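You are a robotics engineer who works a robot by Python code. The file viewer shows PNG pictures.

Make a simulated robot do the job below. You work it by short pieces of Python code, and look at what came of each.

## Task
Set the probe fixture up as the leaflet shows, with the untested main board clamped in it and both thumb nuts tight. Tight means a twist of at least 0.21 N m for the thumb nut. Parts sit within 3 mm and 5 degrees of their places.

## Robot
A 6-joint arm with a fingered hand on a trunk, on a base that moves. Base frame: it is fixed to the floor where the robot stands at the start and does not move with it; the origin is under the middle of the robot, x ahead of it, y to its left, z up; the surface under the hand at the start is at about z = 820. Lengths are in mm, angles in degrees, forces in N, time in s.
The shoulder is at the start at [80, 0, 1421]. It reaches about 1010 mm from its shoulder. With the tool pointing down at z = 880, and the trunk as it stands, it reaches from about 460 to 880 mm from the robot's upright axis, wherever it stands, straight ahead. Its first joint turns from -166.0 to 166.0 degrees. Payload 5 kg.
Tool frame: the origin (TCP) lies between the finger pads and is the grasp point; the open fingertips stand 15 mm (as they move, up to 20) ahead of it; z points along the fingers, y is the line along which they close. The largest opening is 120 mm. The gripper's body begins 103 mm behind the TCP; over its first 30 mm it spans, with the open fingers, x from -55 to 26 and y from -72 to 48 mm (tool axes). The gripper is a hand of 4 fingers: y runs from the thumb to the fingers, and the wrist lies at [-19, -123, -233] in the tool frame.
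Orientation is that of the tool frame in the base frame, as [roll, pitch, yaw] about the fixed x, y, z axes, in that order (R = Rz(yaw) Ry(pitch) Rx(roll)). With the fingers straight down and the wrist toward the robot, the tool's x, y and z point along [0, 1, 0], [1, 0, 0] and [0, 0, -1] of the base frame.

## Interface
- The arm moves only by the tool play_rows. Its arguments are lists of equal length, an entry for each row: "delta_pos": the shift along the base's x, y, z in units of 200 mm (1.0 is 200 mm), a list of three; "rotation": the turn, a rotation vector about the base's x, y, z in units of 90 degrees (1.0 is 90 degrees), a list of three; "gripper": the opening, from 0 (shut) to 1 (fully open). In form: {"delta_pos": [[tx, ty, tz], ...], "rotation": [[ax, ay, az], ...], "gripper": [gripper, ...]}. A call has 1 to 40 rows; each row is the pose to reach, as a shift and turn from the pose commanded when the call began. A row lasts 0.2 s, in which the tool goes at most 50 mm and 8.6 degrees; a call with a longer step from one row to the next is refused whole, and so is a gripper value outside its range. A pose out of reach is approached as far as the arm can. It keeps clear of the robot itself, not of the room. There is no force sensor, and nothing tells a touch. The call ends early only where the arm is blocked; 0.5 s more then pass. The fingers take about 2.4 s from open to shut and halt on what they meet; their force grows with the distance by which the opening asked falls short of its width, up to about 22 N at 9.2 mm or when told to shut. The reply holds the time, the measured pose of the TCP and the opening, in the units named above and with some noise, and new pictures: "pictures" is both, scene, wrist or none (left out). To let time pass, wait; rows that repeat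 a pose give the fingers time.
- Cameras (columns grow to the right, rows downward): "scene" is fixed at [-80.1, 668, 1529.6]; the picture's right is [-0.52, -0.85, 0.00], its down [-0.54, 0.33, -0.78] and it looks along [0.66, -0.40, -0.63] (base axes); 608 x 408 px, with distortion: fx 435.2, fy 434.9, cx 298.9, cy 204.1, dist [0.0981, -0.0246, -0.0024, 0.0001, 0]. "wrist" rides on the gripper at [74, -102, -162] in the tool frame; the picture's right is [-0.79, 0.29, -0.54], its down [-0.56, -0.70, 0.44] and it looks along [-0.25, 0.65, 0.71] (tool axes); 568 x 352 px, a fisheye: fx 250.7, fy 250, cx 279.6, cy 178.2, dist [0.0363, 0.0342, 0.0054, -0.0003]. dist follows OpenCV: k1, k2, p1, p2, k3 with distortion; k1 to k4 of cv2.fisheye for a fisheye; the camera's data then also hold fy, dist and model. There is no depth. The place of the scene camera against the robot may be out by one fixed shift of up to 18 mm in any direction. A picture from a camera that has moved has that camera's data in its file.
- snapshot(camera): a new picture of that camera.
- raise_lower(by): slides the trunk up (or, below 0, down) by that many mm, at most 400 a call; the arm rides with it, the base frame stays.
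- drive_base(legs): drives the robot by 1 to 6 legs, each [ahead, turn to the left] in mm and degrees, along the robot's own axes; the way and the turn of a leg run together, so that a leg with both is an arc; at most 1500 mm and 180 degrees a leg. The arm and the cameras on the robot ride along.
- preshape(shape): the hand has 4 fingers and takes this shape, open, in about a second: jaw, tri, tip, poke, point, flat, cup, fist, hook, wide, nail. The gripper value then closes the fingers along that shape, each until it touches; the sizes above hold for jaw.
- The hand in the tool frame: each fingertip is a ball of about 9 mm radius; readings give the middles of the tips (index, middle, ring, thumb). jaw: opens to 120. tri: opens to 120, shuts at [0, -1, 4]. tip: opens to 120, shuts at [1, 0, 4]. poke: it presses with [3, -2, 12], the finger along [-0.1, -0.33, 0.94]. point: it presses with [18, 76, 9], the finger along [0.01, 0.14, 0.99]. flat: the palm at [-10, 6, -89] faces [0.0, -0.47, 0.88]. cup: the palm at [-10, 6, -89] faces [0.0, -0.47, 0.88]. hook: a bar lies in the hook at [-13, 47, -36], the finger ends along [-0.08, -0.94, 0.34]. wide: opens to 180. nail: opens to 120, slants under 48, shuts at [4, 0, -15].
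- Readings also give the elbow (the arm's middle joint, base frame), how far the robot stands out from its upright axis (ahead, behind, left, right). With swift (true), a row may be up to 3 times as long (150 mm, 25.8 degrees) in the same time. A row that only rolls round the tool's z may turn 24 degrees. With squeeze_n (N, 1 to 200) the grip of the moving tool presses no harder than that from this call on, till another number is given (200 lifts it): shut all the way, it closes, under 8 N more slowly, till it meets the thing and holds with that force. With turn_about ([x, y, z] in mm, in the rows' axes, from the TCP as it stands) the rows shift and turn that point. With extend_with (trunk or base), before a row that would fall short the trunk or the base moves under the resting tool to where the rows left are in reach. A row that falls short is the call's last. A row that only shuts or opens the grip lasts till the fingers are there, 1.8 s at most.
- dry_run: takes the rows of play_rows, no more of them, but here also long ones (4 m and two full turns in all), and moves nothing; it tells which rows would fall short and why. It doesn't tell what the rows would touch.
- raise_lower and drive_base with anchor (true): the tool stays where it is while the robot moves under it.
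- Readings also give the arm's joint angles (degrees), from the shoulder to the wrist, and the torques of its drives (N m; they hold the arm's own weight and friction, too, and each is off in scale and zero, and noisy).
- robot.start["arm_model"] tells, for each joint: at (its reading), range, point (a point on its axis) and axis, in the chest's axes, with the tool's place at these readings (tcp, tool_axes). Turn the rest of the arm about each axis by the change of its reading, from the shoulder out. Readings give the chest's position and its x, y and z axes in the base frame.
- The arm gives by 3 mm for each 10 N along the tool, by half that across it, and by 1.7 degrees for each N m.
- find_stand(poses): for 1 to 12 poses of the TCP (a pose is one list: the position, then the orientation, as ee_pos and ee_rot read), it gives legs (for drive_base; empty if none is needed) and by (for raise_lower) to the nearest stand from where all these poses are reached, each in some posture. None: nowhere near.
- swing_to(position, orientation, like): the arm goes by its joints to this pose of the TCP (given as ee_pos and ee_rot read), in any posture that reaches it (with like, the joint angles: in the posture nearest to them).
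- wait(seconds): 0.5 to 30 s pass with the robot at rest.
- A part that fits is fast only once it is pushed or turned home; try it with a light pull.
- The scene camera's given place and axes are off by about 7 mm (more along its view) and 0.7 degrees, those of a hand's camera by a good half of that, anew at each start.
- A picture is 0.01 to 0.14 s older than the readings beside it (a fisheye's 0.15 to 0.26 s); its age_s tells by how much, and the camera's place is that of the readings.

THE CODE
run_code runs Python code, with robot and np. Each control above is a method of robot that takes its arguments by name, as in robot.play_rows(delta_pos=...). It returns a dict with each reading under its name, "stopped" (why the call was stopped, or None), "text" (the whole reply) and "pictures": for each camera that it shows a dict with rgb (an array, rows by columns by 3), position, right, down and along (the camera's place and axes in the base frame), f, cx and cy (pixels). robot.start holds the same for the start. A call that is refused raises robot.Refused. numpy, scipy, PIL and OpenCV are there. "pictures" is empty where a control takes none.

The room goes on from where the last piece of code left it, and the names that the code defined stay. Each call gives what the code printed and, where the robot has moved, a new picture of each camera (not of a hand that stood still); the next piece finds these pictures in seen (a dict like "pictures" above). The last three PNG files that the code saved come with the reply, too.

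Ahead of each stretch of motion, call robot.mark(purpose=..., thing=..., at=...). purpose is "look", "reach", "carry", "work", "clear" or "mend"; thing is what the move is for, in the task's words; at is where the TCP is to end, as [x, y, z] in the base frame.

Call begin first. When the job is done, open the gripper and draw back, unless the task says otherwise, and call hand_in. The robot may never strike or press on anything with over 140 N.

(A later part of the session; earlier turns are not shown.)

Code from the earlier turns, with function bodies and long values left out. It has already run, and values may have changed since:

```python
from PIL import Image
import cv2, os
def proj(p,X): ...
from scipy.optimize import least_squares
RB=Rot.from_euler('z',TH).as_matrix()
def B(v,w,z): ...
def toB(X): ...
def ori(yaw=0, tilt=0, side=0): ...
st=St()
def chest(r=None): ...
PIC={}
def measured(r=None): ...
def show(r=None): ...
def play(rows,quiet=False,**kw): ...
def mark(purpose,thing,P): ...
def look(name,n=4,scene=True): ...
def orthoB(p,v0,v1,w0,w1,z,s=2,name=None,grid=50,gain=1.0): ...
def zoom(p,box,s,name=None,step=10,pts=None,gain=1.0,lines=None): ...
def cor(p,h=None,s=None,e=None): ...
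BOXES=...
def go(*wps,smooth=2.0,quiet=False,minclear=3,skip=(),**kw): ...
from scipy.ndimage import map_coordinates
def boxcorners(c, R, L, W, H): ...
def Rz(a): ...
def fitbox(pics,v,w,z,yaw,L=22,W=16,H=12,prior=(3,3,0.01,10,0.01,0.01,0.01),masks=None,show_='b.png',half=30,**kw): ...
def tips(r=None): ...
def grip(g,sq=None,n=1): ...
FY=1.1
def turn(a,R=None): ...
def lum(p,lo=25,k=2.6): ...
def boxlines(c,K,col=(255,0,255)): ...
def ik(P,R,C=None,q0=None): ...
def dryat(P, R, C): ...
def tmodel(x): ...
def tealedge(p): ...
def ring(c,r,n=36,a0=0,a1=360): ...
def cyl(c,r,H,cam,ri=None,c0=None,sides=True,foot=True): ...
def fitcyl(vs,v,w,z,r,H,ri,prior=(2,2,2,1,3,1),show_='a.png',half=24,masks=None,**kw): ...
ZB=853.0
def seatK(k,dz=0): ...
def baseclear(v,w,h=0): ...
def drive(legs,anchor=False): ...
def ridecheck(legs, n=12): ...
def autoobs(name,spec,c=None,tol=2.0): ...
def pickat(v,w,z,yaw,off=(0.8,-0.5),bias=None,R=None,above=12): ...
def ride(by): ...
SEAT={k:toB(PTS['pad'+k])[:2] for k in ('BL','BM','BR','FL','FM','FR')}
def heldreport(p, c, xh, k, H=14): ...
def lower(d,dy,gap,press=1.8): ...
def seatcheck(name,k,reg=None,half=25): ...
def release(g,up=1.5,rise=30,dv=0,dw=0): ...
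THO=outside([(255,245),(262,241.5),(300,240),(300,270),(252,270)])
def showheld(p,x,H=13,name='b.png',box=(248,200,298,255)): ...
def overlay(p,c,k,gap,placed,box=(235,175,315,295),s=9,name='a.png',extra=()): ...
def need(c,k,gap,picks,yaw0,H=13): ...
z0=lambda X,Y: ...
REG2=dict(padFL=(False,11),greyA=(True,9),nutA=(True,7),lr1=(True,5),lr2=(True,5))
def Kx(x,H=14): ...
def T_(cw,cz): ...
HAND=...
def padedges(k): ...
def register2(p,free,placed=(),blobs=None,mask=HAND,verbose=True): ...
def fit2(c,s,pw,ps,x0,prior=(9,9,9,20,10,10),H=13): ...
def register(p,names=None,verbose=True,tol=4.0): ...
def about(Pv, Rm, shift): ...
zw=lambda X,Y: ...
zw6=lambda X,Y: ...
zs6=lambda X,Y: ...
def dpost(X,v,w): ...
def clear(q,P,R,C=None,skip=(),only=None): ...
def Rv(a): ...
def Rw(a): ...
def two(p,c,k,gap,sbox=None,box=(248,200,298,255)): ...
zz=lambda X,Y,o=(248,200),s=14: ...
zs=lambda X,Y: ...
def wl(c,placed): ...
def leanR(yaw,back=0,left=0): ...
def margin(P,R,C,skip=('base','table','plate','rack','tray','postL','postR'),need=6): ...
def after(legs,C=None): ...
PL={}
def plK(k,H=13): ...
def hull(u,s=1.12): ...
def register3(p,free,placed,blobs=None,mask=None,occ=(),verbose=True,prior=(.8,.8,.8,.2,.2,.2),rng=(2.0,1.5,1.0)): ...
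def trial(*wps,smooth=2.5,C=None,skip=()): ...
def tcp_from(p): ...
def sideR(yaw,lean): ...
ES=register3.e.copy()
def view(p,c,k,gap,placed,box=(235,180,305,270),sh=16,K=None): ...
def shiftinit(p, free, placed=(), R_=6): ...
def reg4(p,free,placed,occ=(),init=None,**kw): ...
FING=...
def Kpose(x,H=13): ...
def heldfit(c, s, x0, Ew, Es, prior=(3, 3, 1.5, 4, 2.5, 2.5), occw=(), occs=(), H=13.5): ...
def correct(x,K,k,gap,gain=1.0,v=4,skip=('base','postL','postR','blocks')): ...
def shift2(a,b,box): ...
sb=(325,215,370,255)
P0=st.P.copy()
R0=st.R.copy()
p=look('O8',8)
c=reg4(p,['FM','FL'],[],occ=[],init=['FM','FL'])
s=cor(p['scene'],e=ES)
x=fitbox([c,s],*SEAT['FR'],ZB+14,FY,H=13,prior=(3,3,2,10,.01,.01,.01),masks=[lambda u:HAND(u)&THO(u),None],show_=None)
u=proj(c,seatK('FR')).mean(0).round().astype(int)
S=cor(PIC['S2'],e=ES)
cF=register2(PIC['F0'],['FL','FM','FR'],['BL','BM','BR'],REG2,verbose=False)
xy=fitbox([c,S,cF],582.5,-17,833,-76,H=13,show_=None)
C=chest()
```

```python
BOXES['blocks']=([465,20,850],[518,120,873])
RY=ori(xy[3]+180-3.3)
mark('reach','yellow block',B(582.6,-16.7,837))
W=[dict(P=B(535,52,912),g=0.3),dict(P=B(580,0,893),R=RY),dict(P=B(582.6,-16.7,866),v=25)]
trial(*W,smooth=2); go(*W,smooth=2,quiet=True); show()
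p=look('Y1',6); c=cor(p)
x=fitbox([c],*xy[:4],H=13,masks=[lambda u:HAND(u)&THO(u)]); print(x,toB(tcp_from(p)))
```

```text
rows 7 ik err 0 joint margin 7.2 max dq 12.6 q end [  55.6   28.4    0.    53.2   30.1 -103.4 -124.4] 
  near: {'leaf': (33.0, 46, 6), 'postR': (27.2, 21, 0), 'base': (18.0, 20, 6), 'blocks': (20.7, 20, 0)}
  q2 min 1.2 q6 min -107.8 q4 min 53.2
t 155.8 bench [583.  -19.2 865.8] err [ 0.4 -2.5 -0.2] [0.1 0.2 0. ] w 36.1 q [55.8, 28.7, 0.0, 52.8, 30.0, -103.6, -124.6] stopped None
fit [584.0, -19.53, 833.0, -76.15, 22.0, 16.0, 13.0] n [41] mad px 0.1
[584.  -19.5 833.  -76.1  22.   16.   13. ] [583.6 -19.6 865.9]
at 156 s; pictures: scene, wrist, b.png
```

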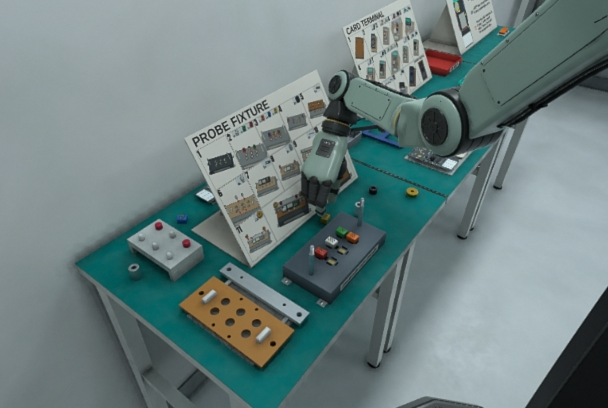

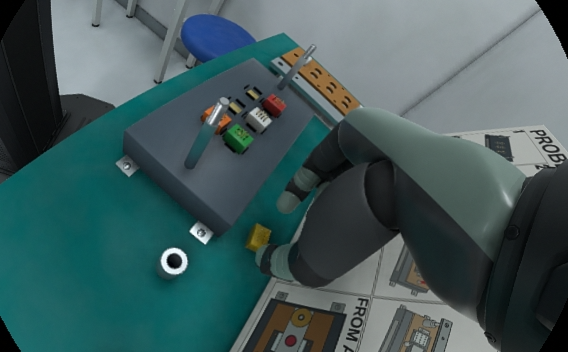

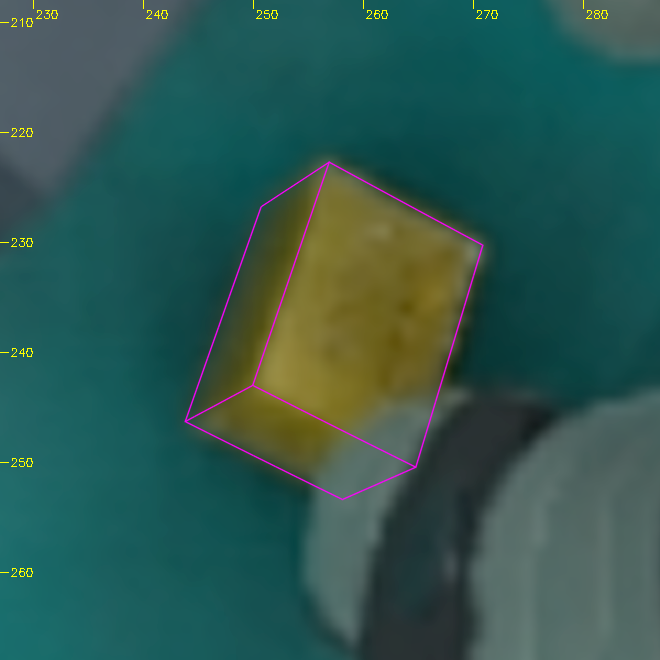

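```python
def pickrel(p,x,z,R,off=(0.8,-0.5),above=12,skip=('table','plate','rack','base'),v=8):
    bias=tcp_from(p)-p['cmd'][0]; bias[2]*=0.5
    G=B(x[0],x[1],z)-R@np.array([off[0],off[1],0])-bias
    go(dict(P=G+[0,0,above],R=R,v=20),dict(P=G,v=v),smooth=1.5,skip=skip,quiet=True); show(); print(st.r['joint torques'])
    return bias
pickrel(p,x,837,RY)
if abs(measured()[0][2]-st.P[2])<2.6:
    grip(0,8); tips()
    mark('carry','yellow block',B(570,-135,837))
    z=st.P[2]
    go(dict(P=st.P+[0,0,9],v=9),dict(P=B(578,-100,z+12),R=ori(85),v=35),dict(P=B(570,-135,z+9),R=ori(75),v=25),dict(P=B(570,-135,z-0.3),v=6),smooth=1.6,skip=('table',)); tips()
    mark('clear','yellow block',B(570,-135,868))
    play([(st.P.copy(),st.R.copy(),0.3)])
```

```text
t 156.9 bench [583.3 -19.5 838.7] err [-0.4 -3.5  1.7] [ 0.   0.  -0.2] w 36.1 q [55.7, 30.8, 0.0, 44.2, 29.4, -97.8, -127.8] stopped None
[1.52, 22.55, 0.65, 7.35, 0.81, -0.96, -0.05]
t 158.6 bench [583.5 -19.5 838.2] err [-0.2 -3.5  1.2] [ 0.   0.  -0.2] w 19.6 q [55.7, 30.8, 0.0, 44.0, 29.4, -97.7, -127.9] stopped None
tips [ 1.9 16.3  4.8] [ -0.3 -19.1   3.4] mid [ 0.8 -1.4  4.1] gap 17.5 width 19.6
rows 8 ik err 0 joint margin 16.2 max dq 3.9 q end [  69.9   33.9    0.    38.3   33.   -90.  -120.5] 
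  near: {'leaf': (17.5, 45, 7), 'sR': (22.8, 45, 7), 'base': (15.2, 22, 0), 'greyA': (21.7, 20, 4), 'blkA': (12.8, 21, 7)}
t 160.5 bench [ 570.1 -138.   837.8] err [ 0.1 -3.   1.1] [ 0.1  0.1 -0. ] w 17.2 q [70.1, 34.5, 0.0, 37.0, 32.9, -89.8, -120.9] stopped None
tips [ 1.9 16.3  4.8] [ -0.3 -19.1   3.4] mid [ 0.8 -1.4  4.1] gap 17.5 width 17.2
t 162.2 bench [ 569.9 -137.6  837.4] err [-0.1 -2.6  0.7] [0.  0.1 0.1] w 34.7 q [70.0, 34.5, 0.0, 37.1, 32.8, -89.8, -120.9] stopped None
at 162 s; pictures: scene, wrist
```

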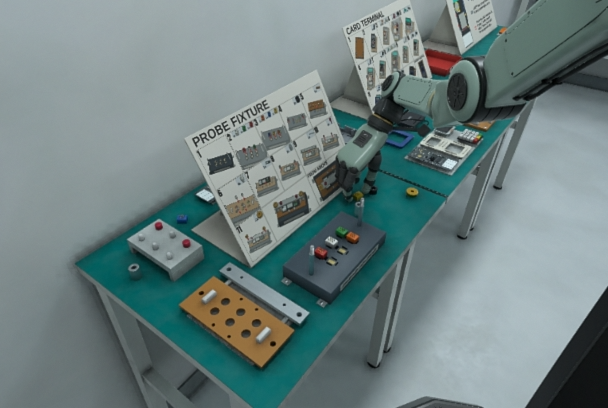

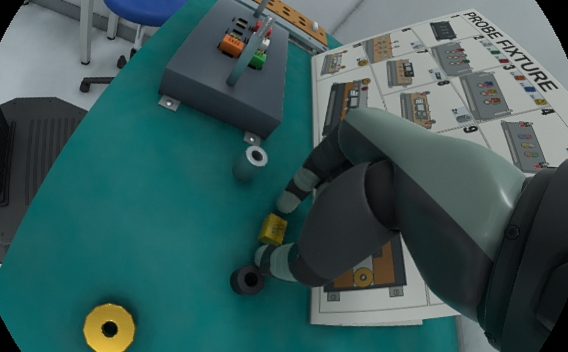

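```python
p=look('Y2',6); c=cor(p)
x=fitbox([c],569.6,-138,833,78.5,H=13,masks=[lambda u:HAND(u)&THO(u)]); print(x,toB(tcp_from(p)))
RY=sideR(x[3]-93.3,0); bias=tcp_from(p)-st.P
G=B(x[0],x[1],839.5)-RY@np.array([0.8,-0.5,0])-bias
W=[dict(P=st.P+[0,0,4],n=1),dict(P=G+[0,0,3],R=RY,w=12),dict(P=G,g=0.25,n=1.5)]
rows=trial(*W,smooth=1.5)
```

```text
fit [569.6, -138.0, 833.0, 78.5, 22.0, 16.0, 13.0] n [0] mad px 0.0
[ 569.6 -138.   833.    78.5   22.    16.    13. ] [ 571.3 -139.1  838.7]
rows 12 ik err 0 joint margin 25.2 max dq 14.7 q end [ 65.3   3.1   0.   84.3  15.5 -53.3 -26.3] 
  near: {'leaf': (14.4, 45, 3), 'sR': (15.4, 45, 3), 'greyA': (16.2, 21, 11), 'blkA': (13.8, 21, 0), 'table': (21.6, 22, 11)}
  q2 min 3.1 q6 min -89.8 q4 min 37.9
at 162 s; pictures: b.png
```

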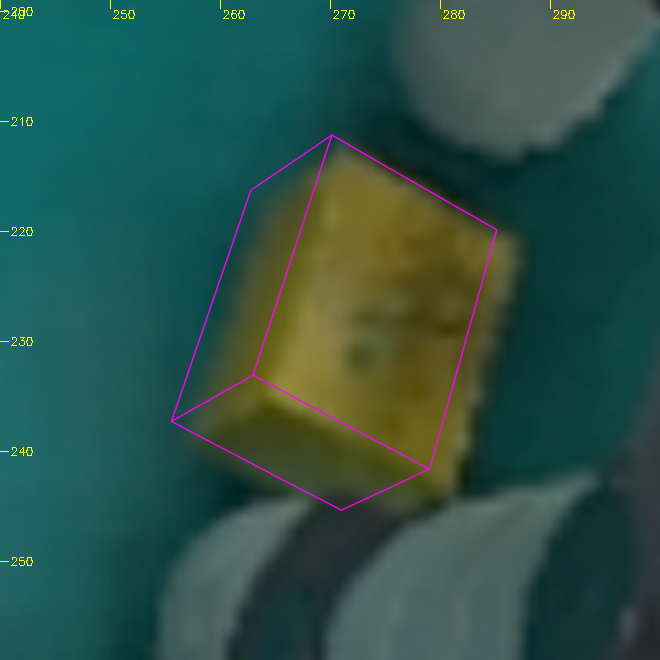

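```python
x=fitbox([c],571.5,-139,833,79,H=13,masks=[THO],show_=None)
RY=sideR(x[3]-93.3,0)
G=B(x[0],x[1],839.5)-RY@np.array([0.8,-0.5,0])-bias
mark('reach','yellow block',G)
go(dict(P=st.P+[0,0,16],R=turn(-8),v=10),dict(P=G+[0,0,22],R=RY,g=0.25),smooth=1.5,skip=('table',),quiet=True); show()
p=look('Y3',6); c=cor(p)
x=fitbox([c],*x[:4],H=13,masks=[THO]); print(x,toB(tcp_from(p)))
```

```text
fit [571.43, -138.89, 833.0, 80.1, 22.0, 16.0, 13.0] n [73] mad px 0.12
t 165.4 bench [ 569.9 -137.2  859.8] err [-0.5 -1.6  0.2] [ 0.3  0.  -0. ] w 30.2 q [66.1, 3.4, 0.0, 88.0, 16.5, -57.9, -27.7] stopped None
fit [570.04, -140.72, 833.0, 77.54, 22.0, 16.0, 13.0] n [58] mad px 0.15
[ 570.  -140.7  833.    77.5   22.    16.    13. ] [ 570.7 -139.6  861.3]
at 165 s; pictures: scene, wrist, b.png
```

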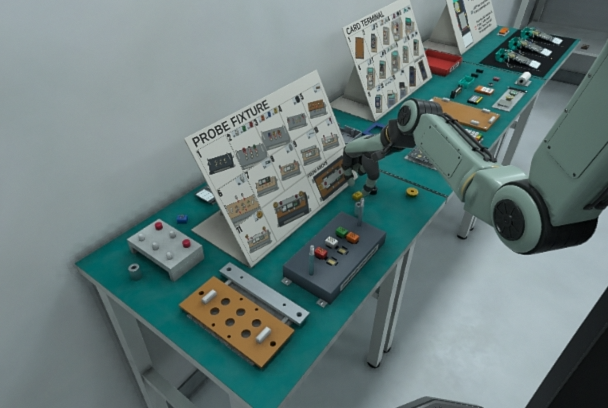

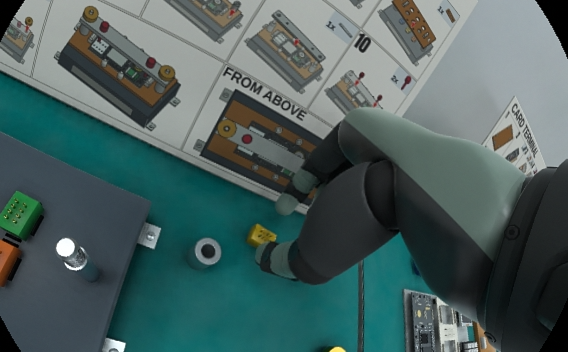

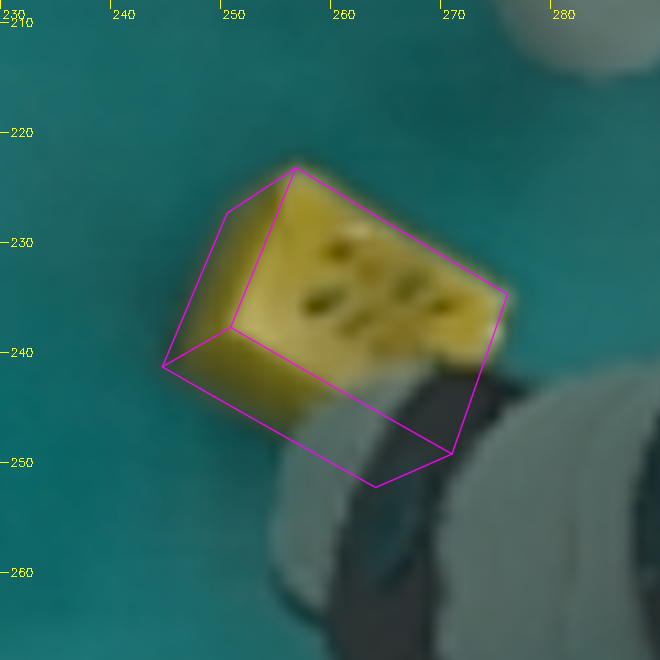

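```python
RY=sideR(78.3-93.3,0)
bias=pickrel(p,x,839.5,RY,off=(0.8,2.0))
if abs(measured()[0][2]-st.P[2])<2.6:
    grip(0,8); tips()
    p=look('Y4',6); c=cor(p); PO=(measured(),tcp_from(p)); print(toB(PO[1]))
    K=boxcorners(B(*x[:3]),RB@Rz(78.3),22,16,13); bx=(245,195,300,250)
    Image.fromarray(np.hstack([zoom(lum(p,15,2),bx,13),zoom(p,bx,13,gain=1.5,lines=boxlines(c,K))])).save('a.png')
```

```text
t 166.4 bench [ 566.6 -138.7  838.8] err [-0.9 -1.7  0.2] [ 0.3 -0.1  0.2] w 30.2 q [66.1, 3.3, 0.0, 84.4, 16.2, -54.0, -27.1] stopped None
[1.62, 14.49, 0.65, 9.57, 0.47, 1.27, -0.14]
t 167.7 bench [ 566.6 -138.8  839.1] err [-1.  -1.8  0.5] [ 0.3 -0.1  0.2] w 9.9 q [66.1, 3.2, 0.0, 84.5, 16.2, -54.0, -27.0] stopped None
tips [ 1.8 12.3  5.4] [  0.3 -18.9   5. ] mid [ 1.1 -3.3  5.2] gap 13.2 width 9.9
[ 567.4 -141.   838.6]
at 168 s; pictures: scene, wrist, a.png
```

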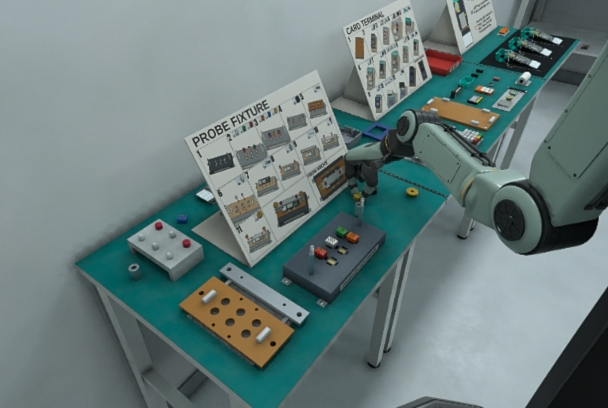

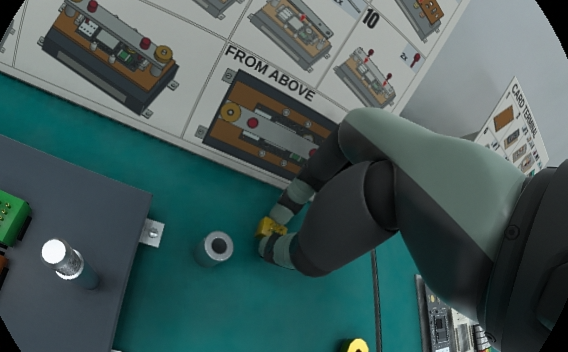

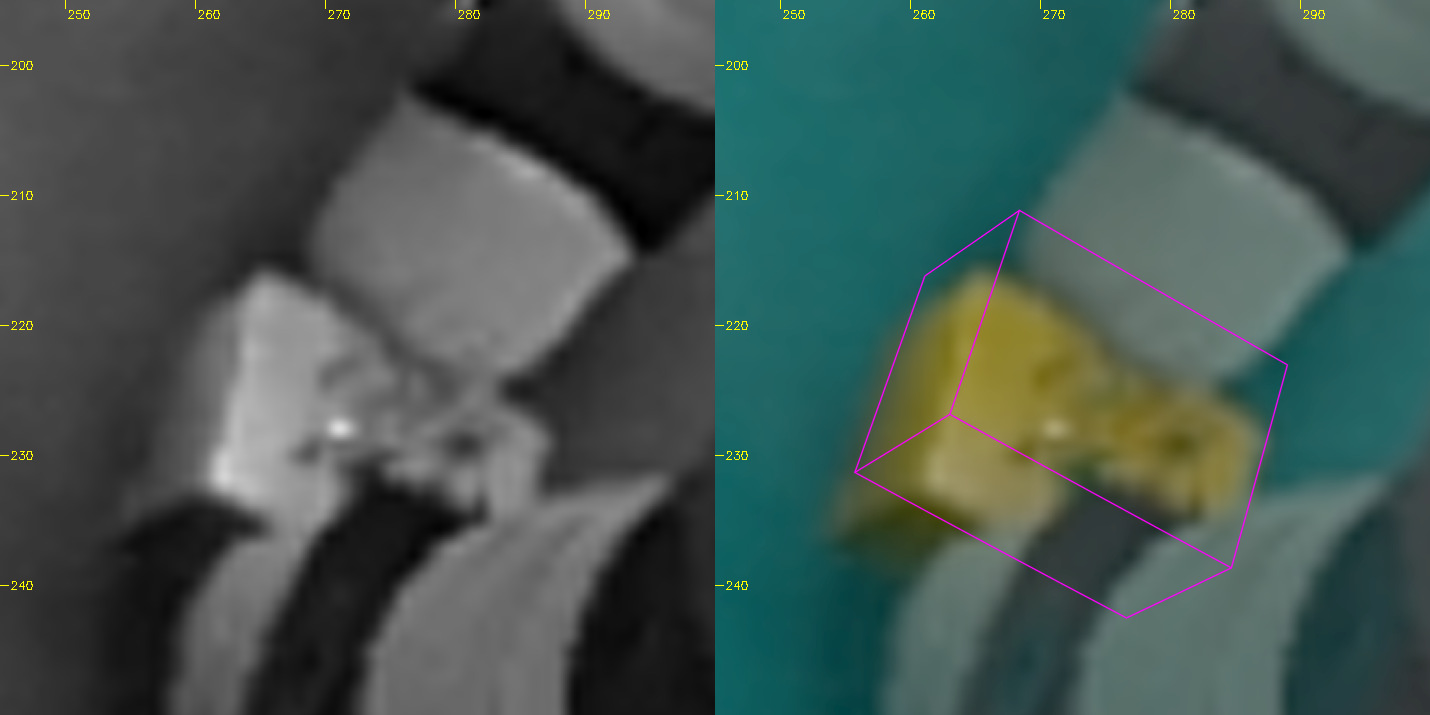

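```python
s=cor(p['scene'])
EwA=[(0,1,0,1),(4,5,0,1),(5,1,0,1),(4,0,0,1),(0,3,0,0.25),(2,3,0.05,0.4),(1,2,0,0.3),(1,2,0.8,1)]
xh,Kh=heldfit(c,None,[566,-140.5,833.5,82,0,0],EwA,None,prior=(3,3,.7,4,3,3))
RF=Rz(FY-xh[3])@st.R; off=st.R.T@(Kh[4:].mean(0)-PO[1]); print('off',off,'yaw',np.degrees(np.arctan2(*toB(RF[:,1])[[1,0]])))
RF=Rv(-2.5)@RF; print('z',toB(RF[:,2])*10)
PF=B(*SEAT['FM'],ZB)-RF@off; print(toB(PF))
mark('carry','yellow block',PF)
W=[dict(P=st.P+[0,0,45],v=25),dict(P=B(572,-60,915),R=Rz(45)@RF),dict(P=B(555,50,915),R=Rz(10)@RF),dict(P=PF+B(2,0,36),R=RF,v=30),dict(P=PF+[0,0,13],v=14)]
trial(*W)
```

```text
fit [565.15, -139.06, 833.33, 80.35, -0.84, 2.58] n [53] mad px 0.11
bottom [ 565.2 -139.7  819.3] top [ 565.2 -139.1  833.3] yaw, tilts [80.4 -0.8  2.6]
off [ 0.6 -2.4 19.3] yaw -94.25485957341309
z [ -0.   -0.4 -10. ]
[475.7  68.1 872.4]
rows 18 ik err 0 joint margin 7.6 max dq 14.2 q end [  14.7   -3.4    0.    98.6  -38.7 -106.   101.9] 
  near: {'leaf': (25.0, 22, 0), 'sR': (27.6, 22, 0), 'postR': (30.9, 45, 11), 'base': (16.1, 19, 17), 'blocks': (-3.4, 19, 17), 'greyA': (19.9, 21, 0), 'blkA': (31.2, 20, 0), 'table': (27.9, 22, 0)}
  q2 min -3.4 q6 min -107.4 q4 min 85.5
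at 168 s; pictures: none, as the robot has not moved
```

```python
del BOXES['blocks']
def addblock(k): v,w=SEAT[k]; BOXES[k]=([v-11,w-8,850],[v+11,w+8,867]); BOXES[k+'p']=([v-6,w-3.5,850],[v+6,w+3.5,873])
for k in ('BL','BM','BR','FR'): addblock(k)
go(*W,smooth=2.5); tips()
p=look('Y5',8); c=reg4(p,['FM','FL'],['BL','BM','BR'],occ=[FING],init=['FM','FL']); s=cor(p['scene'],e=ES)
view(p,c,'FM',13,['BL','BM','BR','FR'],box=(215,175,315,285))
```

```text
rows 18 ik err 0 joint margin 7.6 max dq 14.2 q end [  14.7   -3.4    0.    98.6  -38.7 -106.   101.9] 
  near: {'leaf': (25.0, 22, 0), 'sR': (27.6, 22, 0), 'postR': (30.9, 45, 11), 'base': (16.1, 19, 17), 'greyA': (19.9, 21, 0), 'blkA': (31.2, 20, 0), 'BL': (17.1, 19, 17), 'BLp': (21.4, 19, 17), 'BM': (12.2, 19, 17), 'BMp': (15.5, 19, 17), 'BR': (18.6, 20, 17), 'BRp': (22.7, 20, 17), 'FR': (10.7, 20, 17), 'FRp': (11.3, 20, 17), 'table': (27.9, 22, 0)}
t 171.8 bench [474.9  64.9 885.5] err [-0.8 -3.2  0.1] [ 0.1 -0.2  0.4] w 9.0 q [15.0, -3.7, 0.0, 99.0, -38.8, -105.7, 101.6] stopped None
tips [ 3.4 12.   4.7] [ -0.3 -18.    2.7] mid [ 1.6 -3.   3.7] gap 12.3 width 9.0
shift (np.float64(1.5), np.float64(2.5)) [ 1.  -0.3  0.  -0.1 -0.3  0.2]
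fit [0.99, -1.22, -0.79, 0.12, 0.28, -0.27] n [199] mad px 0.09
wrist corners [[327, 423], [359, 307], [509, 385], [485, 500], [269, 458], [302, 347], [447, 420], [421, 530]]
scene corners [[211, 237], [300, 149], [486, 243], [398, 333], [204, 337], [292, 248], [475, 343], [388, 433]]
at 172 s; pictures: scene, wrist, a.png, b.png
```

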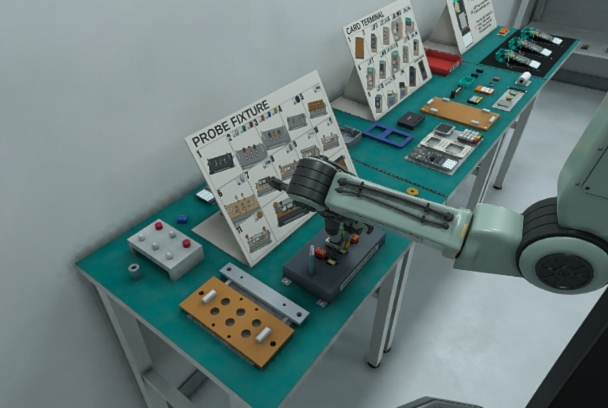

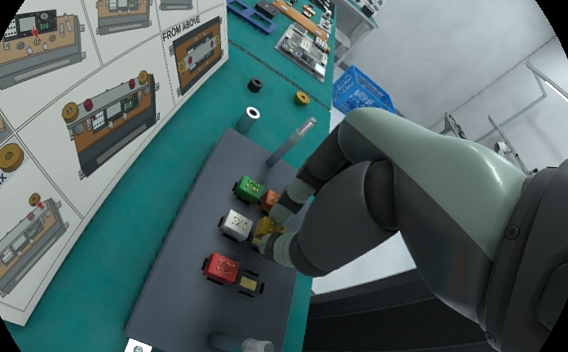

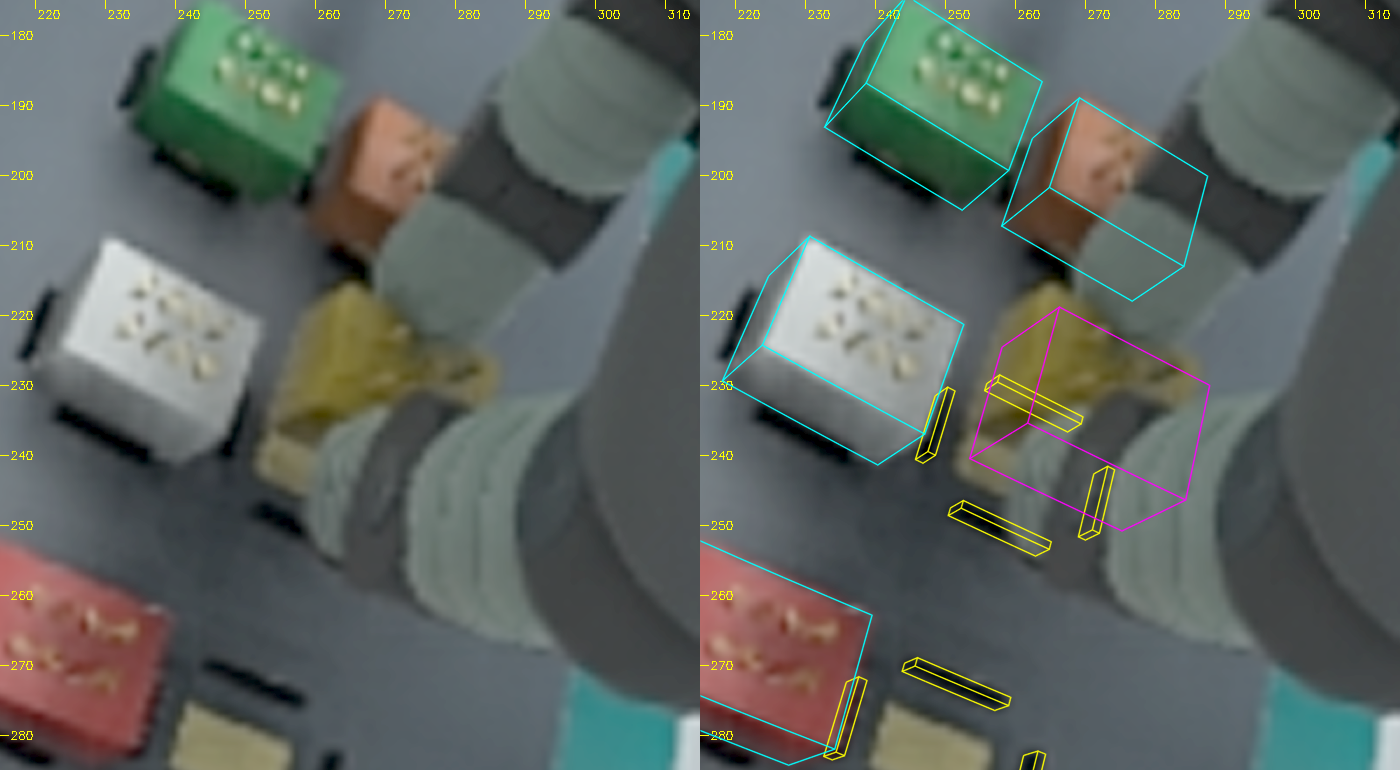

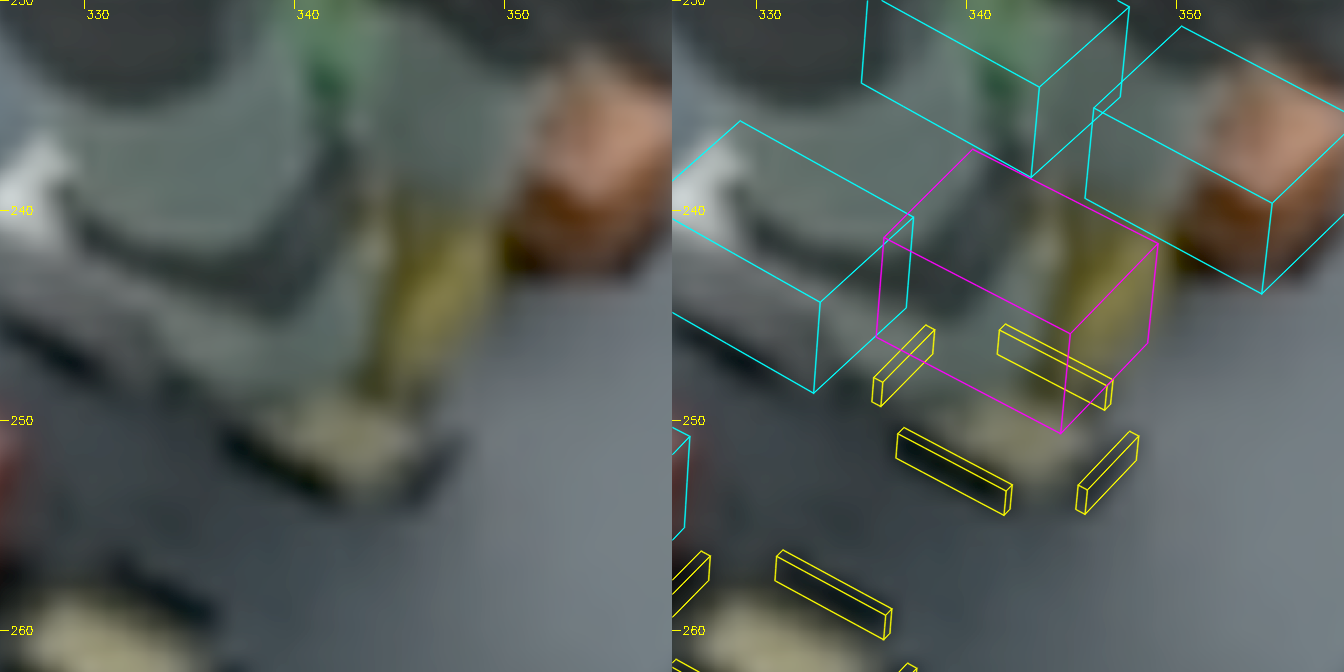

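```python
EsA=[(2,6,0,1),(6,7,0,1),(3,2,0,1),(1,2,0.7,1),(3,7,0,1)]
x,K=heldfit(c,s,[476.3,66.5,ZB+27.5,1.1,-2,0],EwA,EsA,prior=(3,3,1.5,4,4,4))
bx=(245,205,295,250)
Image.fromarray(np.hstack([zoom(lum(PIC['Y4'],15,2),bx,14),zoom(lum(p,25,3.5),bx,14)])).save('c.png')
view(p,c,'FM',13,['BL','BM','BR','FR'],box=(245,205,295,255),K=Kpose(x,13.5))
```

```text
fit [477.96, 66.86, 880.95, 3.25, -6.97, 0.34] n [42, 40] mad px 0.11
bottom [478.   65.2 867.1] top [478.   66.9 880.9] yaw, tilts [ 3.2 -7.   0.3]
wrist corners [[227, 381], [299, 137], [603, 284], [546, 524], [124, 428], [195, 195], [489, 334], [430, 562]]
scene corners [[216, 219], [300, 116], [489, 204], [406, 310], [218, 306], [301, 202], [488, 291], [406, 396]]
at 172 s; pictures: c.png, a.png, b.png
```

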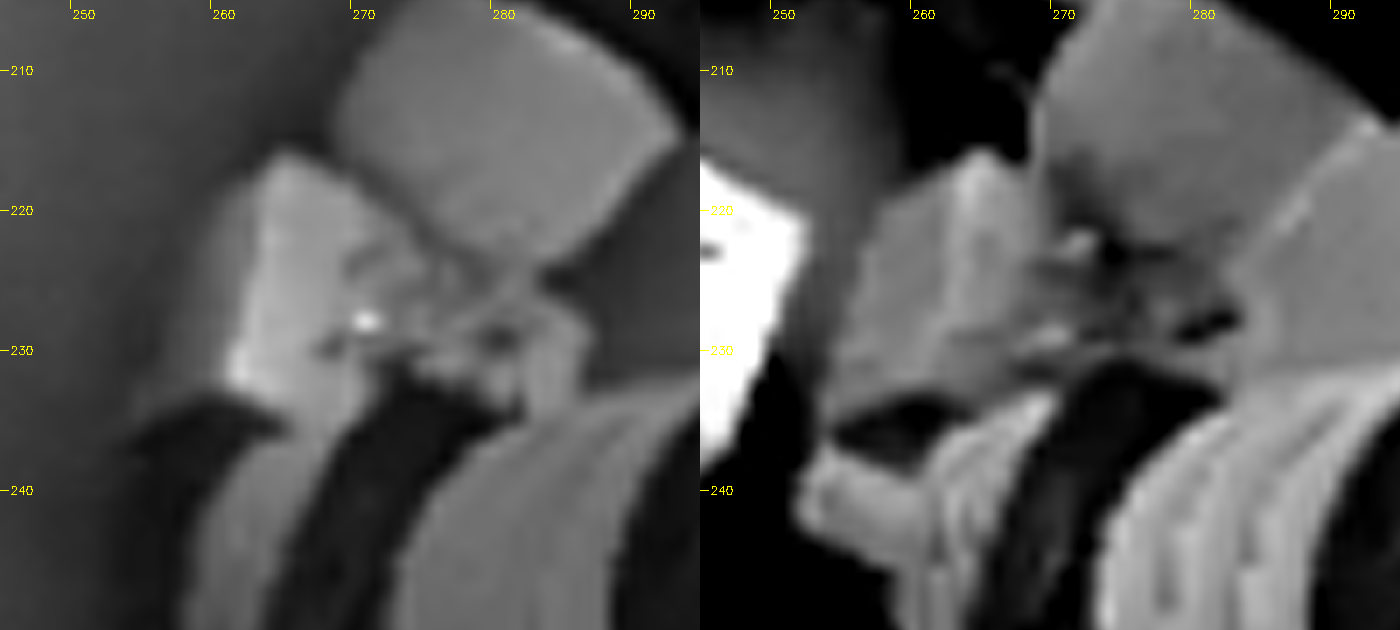

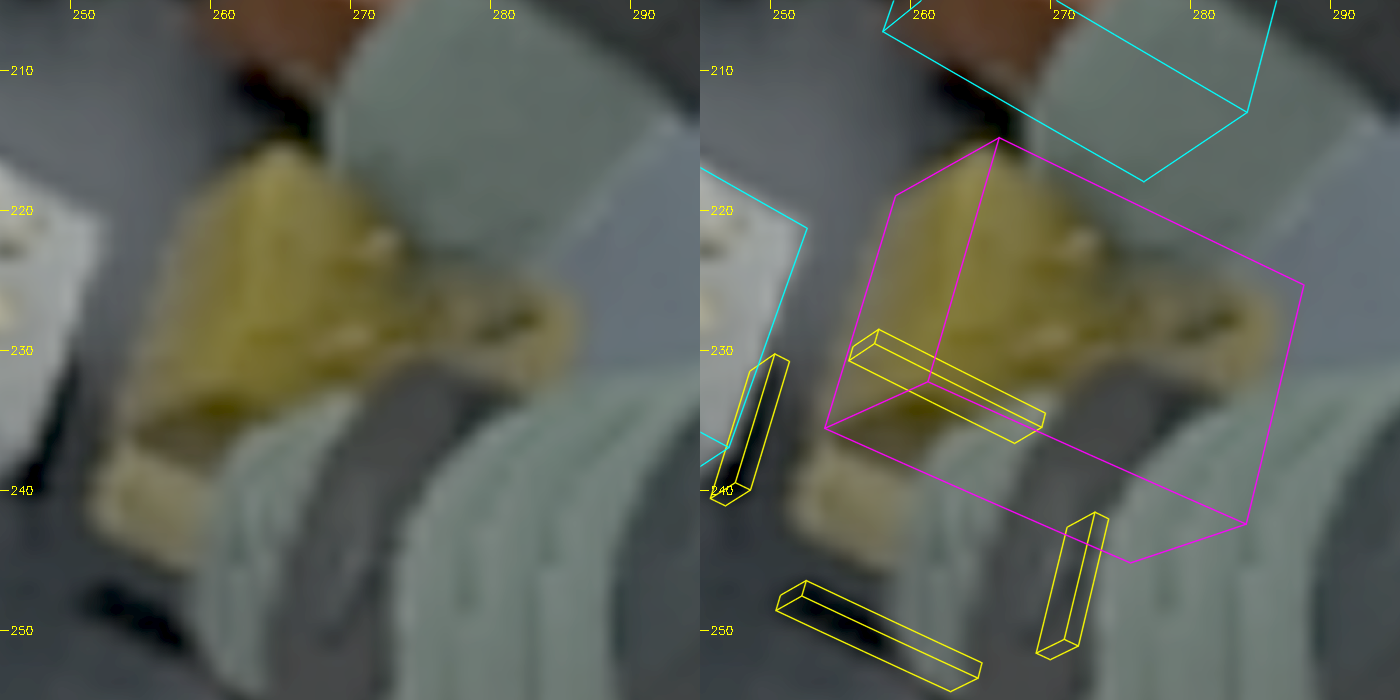

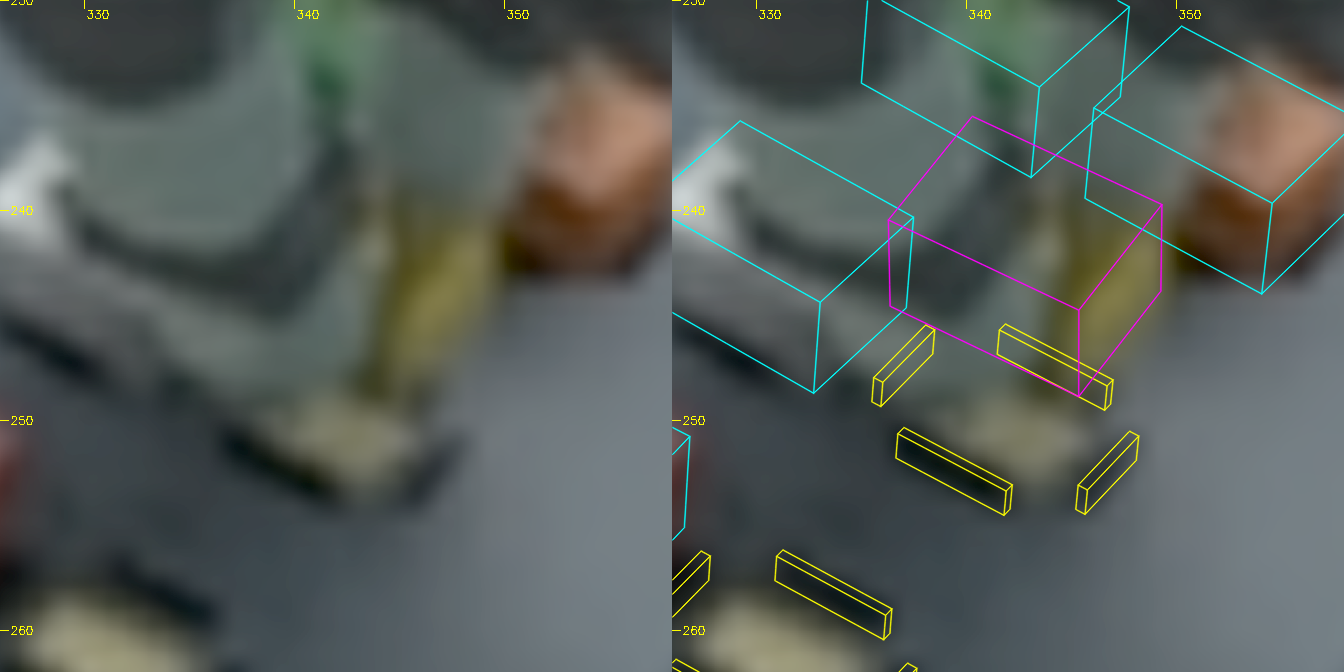

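```python
bot=K[4:].mean(0); wp=about(bot,Rz(-1.8)@Rv(3.0),B(*SEAT['FM'],ZB+6)-bot); wp['v']=4; print(toB(wp['P']-st.P), toB(wp['R'][:,2])*10)
go(wp,smooth=1.3,skip=('base','postL','postR'),quiet=True,minclear=0); show(); tips()
p=look('Y6',8); c=reg4(p,['FL'],['BL','BM','BR'],occ=[FING],init=['FL']); s=cor(p['scene'],e=ES)
x,K=heldfit(c,s,[*SEAT['FM'],ZB+20,1.1,-3,0],EwA,EsA,prior=(3,3,1.5,4,3,3))
view(p,c,'FM',6,['BL','BM','BR','FR'],box=(240,195,298,255))
```

```text
[-1.4  3.6 -7.9] [  0.    0.1 -10. ]
t 173.1 bench [472.6  70.2 878.3] err [-1.7 -1.4  0.9] [0.  0.1 0.1] w 9.1 q [16.3, -3.5, 0.0, 98.6, -35.6, -105.6, 102.7] stopped None
tips [ 3.4 12.   4.7] [  1.6 -17.3   3.2] mid [ 2.5 -2.7  4. ] gap 11.4 width 9.1
shift (np.float64(2.5), np.float64(1.5)) [ 1.   0.1 -0.3  0.1 -0.3  0.1]
fit [0.64, -0.77, -0.88, -0.02, 0.1, -0.38] n [176] mad px 0.09
fit [476.61, 69.95, 870.51, -5.48, -2.39, -0.36] n [47, 42] mad px 0.11
bottom [476.6  69.4 856.5] top [476.6  69.9 870.5] yaw, tilts [-5.5 -2.4 -0.4]
wrist corners [[254, 439], [307, 236], [566, 362], [524, 562], [159, 493], [213, 299], [462, 417], [419, 608]]
scene corners [[208, 266], [296, 178], [480, 272], [393, 362], [200, 365], [287, 276], [470, 371], [383, 461]]
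at 173 s; pictures: scene, wrist, a.png, b.png
```

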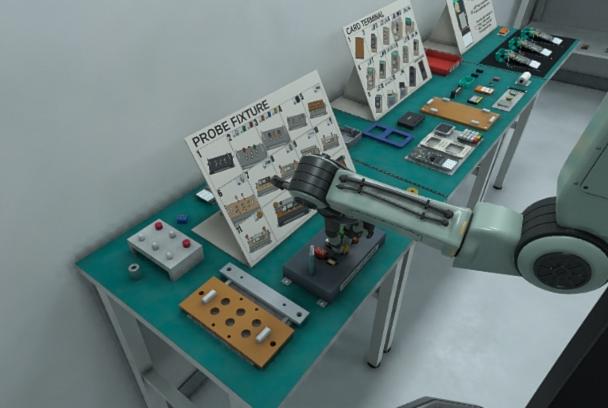

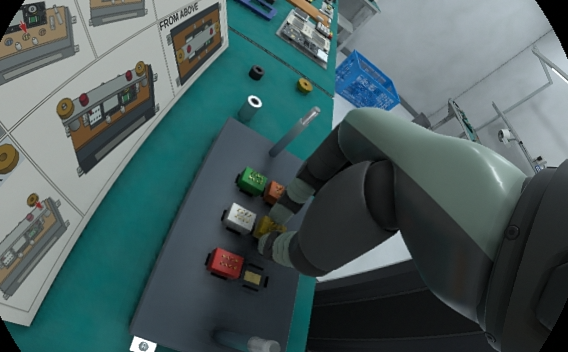

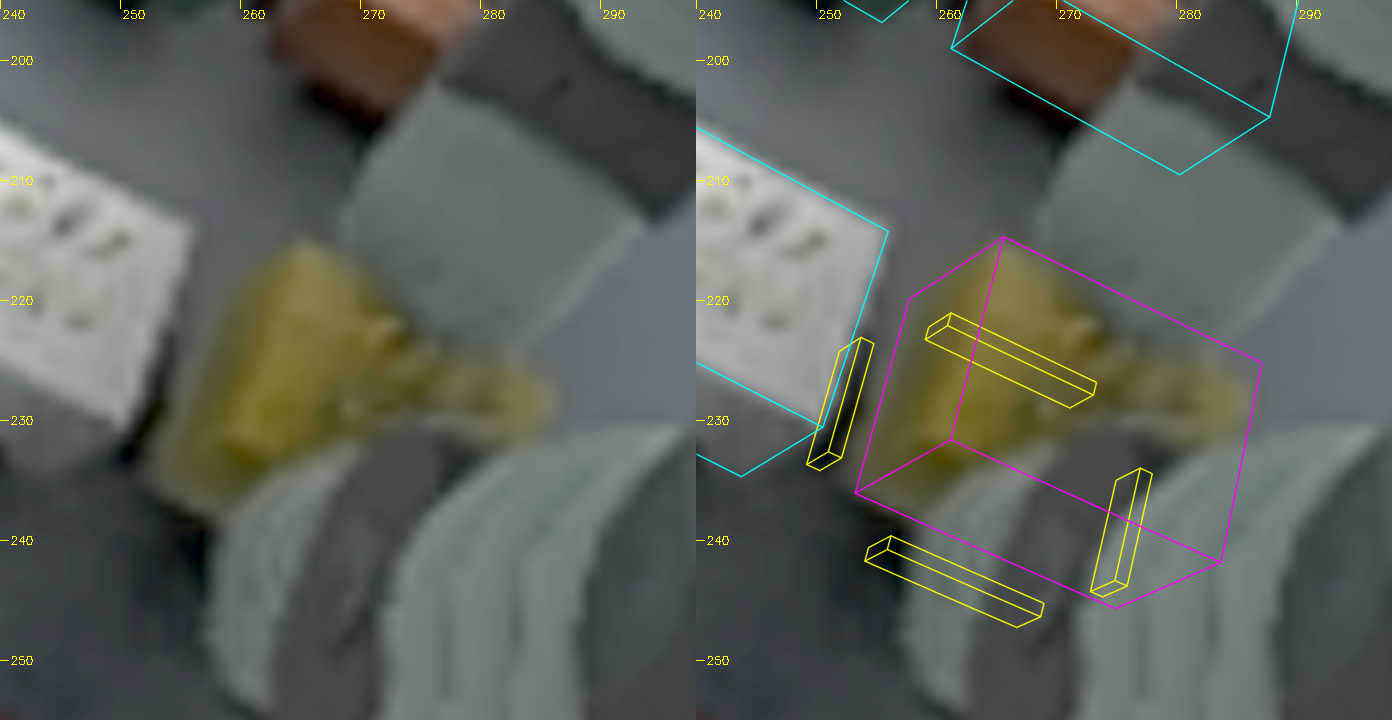

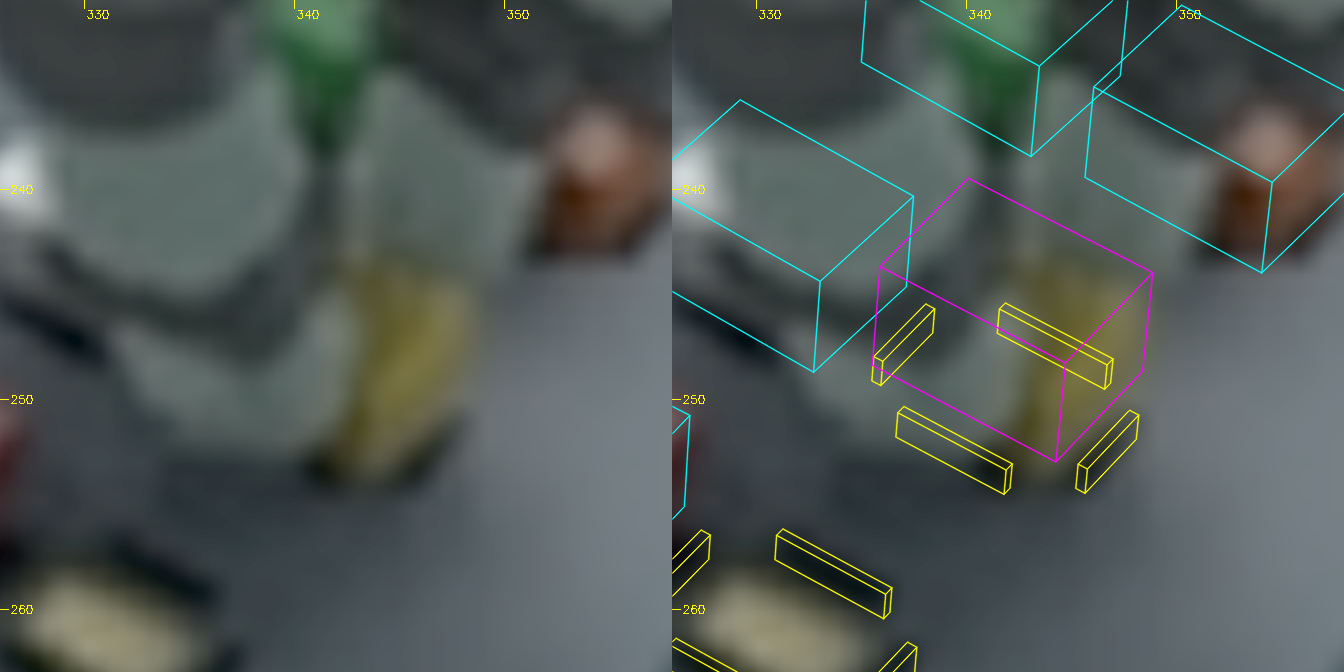

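```python
def yel(p,lo=5,g=4):
    a=p['rgb'].astype(float); y=(a[...,0]+a[...,1])/2-a[...,2]; return np.repeat(np.clip((y-lo)*g,0,255)[...,None],3,2).astype(np.uint8)
bx=(245,205,295,250)
Image.fromarray(np.vstack([np.hstack([zoom(lum(PIC[n],25,3.5),bx,14) for n in ('Y5','Y6')]),np.hstack([zoom(yel(PIC[n],-10,3.5),bx,14) for n in ('Y5','Y6')])])).save('a.png')
sb=(328,232,358,260)
Image.fromarray(np.vstack([np.hstack([zoom(lum(PIC[n]['scene'],20,3),sb,22) for n in ('Y5','Y6')]),np.hstack([zoom(yel(PIC[n]['scene'],-10,4),sb,22) for n in ('Y5','Y6')])])).save('b.png')
for n in ('Y4','Y5','Y6'): print(n,PIC[n]['r']['joint torques'],PIC[n]['r']['fingertips'],toB(tcp_from(PIC[n])),toB(PIC[n]['cmd'][0]))
```

```text
Y4 [1.45, 13.31, 0.39, 9.19, 0.42, 1.2, -0.11] [[1.8, 12.3, 5.4], [-11.2, -4.5, -57.6], [-32.8, -8.4, -68.2], [0.3, -18.9, 5.0]] [ 403.1 -136.5  838.2] [ 567.6 -137.   838.6]
Y5 [1.64, 9.53, 0.75, 8.57, -1.52, -0.26, -0.11] [[3.4, 12.0, 4.7], [-12.0, -2.8, -70.6], [-33.4, -6.0, -78.4], [-0.3, -18.0, 2.7]] [470.9  76.8 879.3] [475.7  68.1 885.4]
Y6 [1.69, 10.13, 0.82, 8.59, -1.5, -0.29, -0.09] [[3.4, 12.0, 4.7], [-12.0, -2.8, -70.6], [-33.3, -5.3, -78.1], [1.6, -17.3, 3.2]] [473.2  68.2 878.1] [474.3  71.6 877.4]
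at 173 s; pictures: a.png, b.png
```

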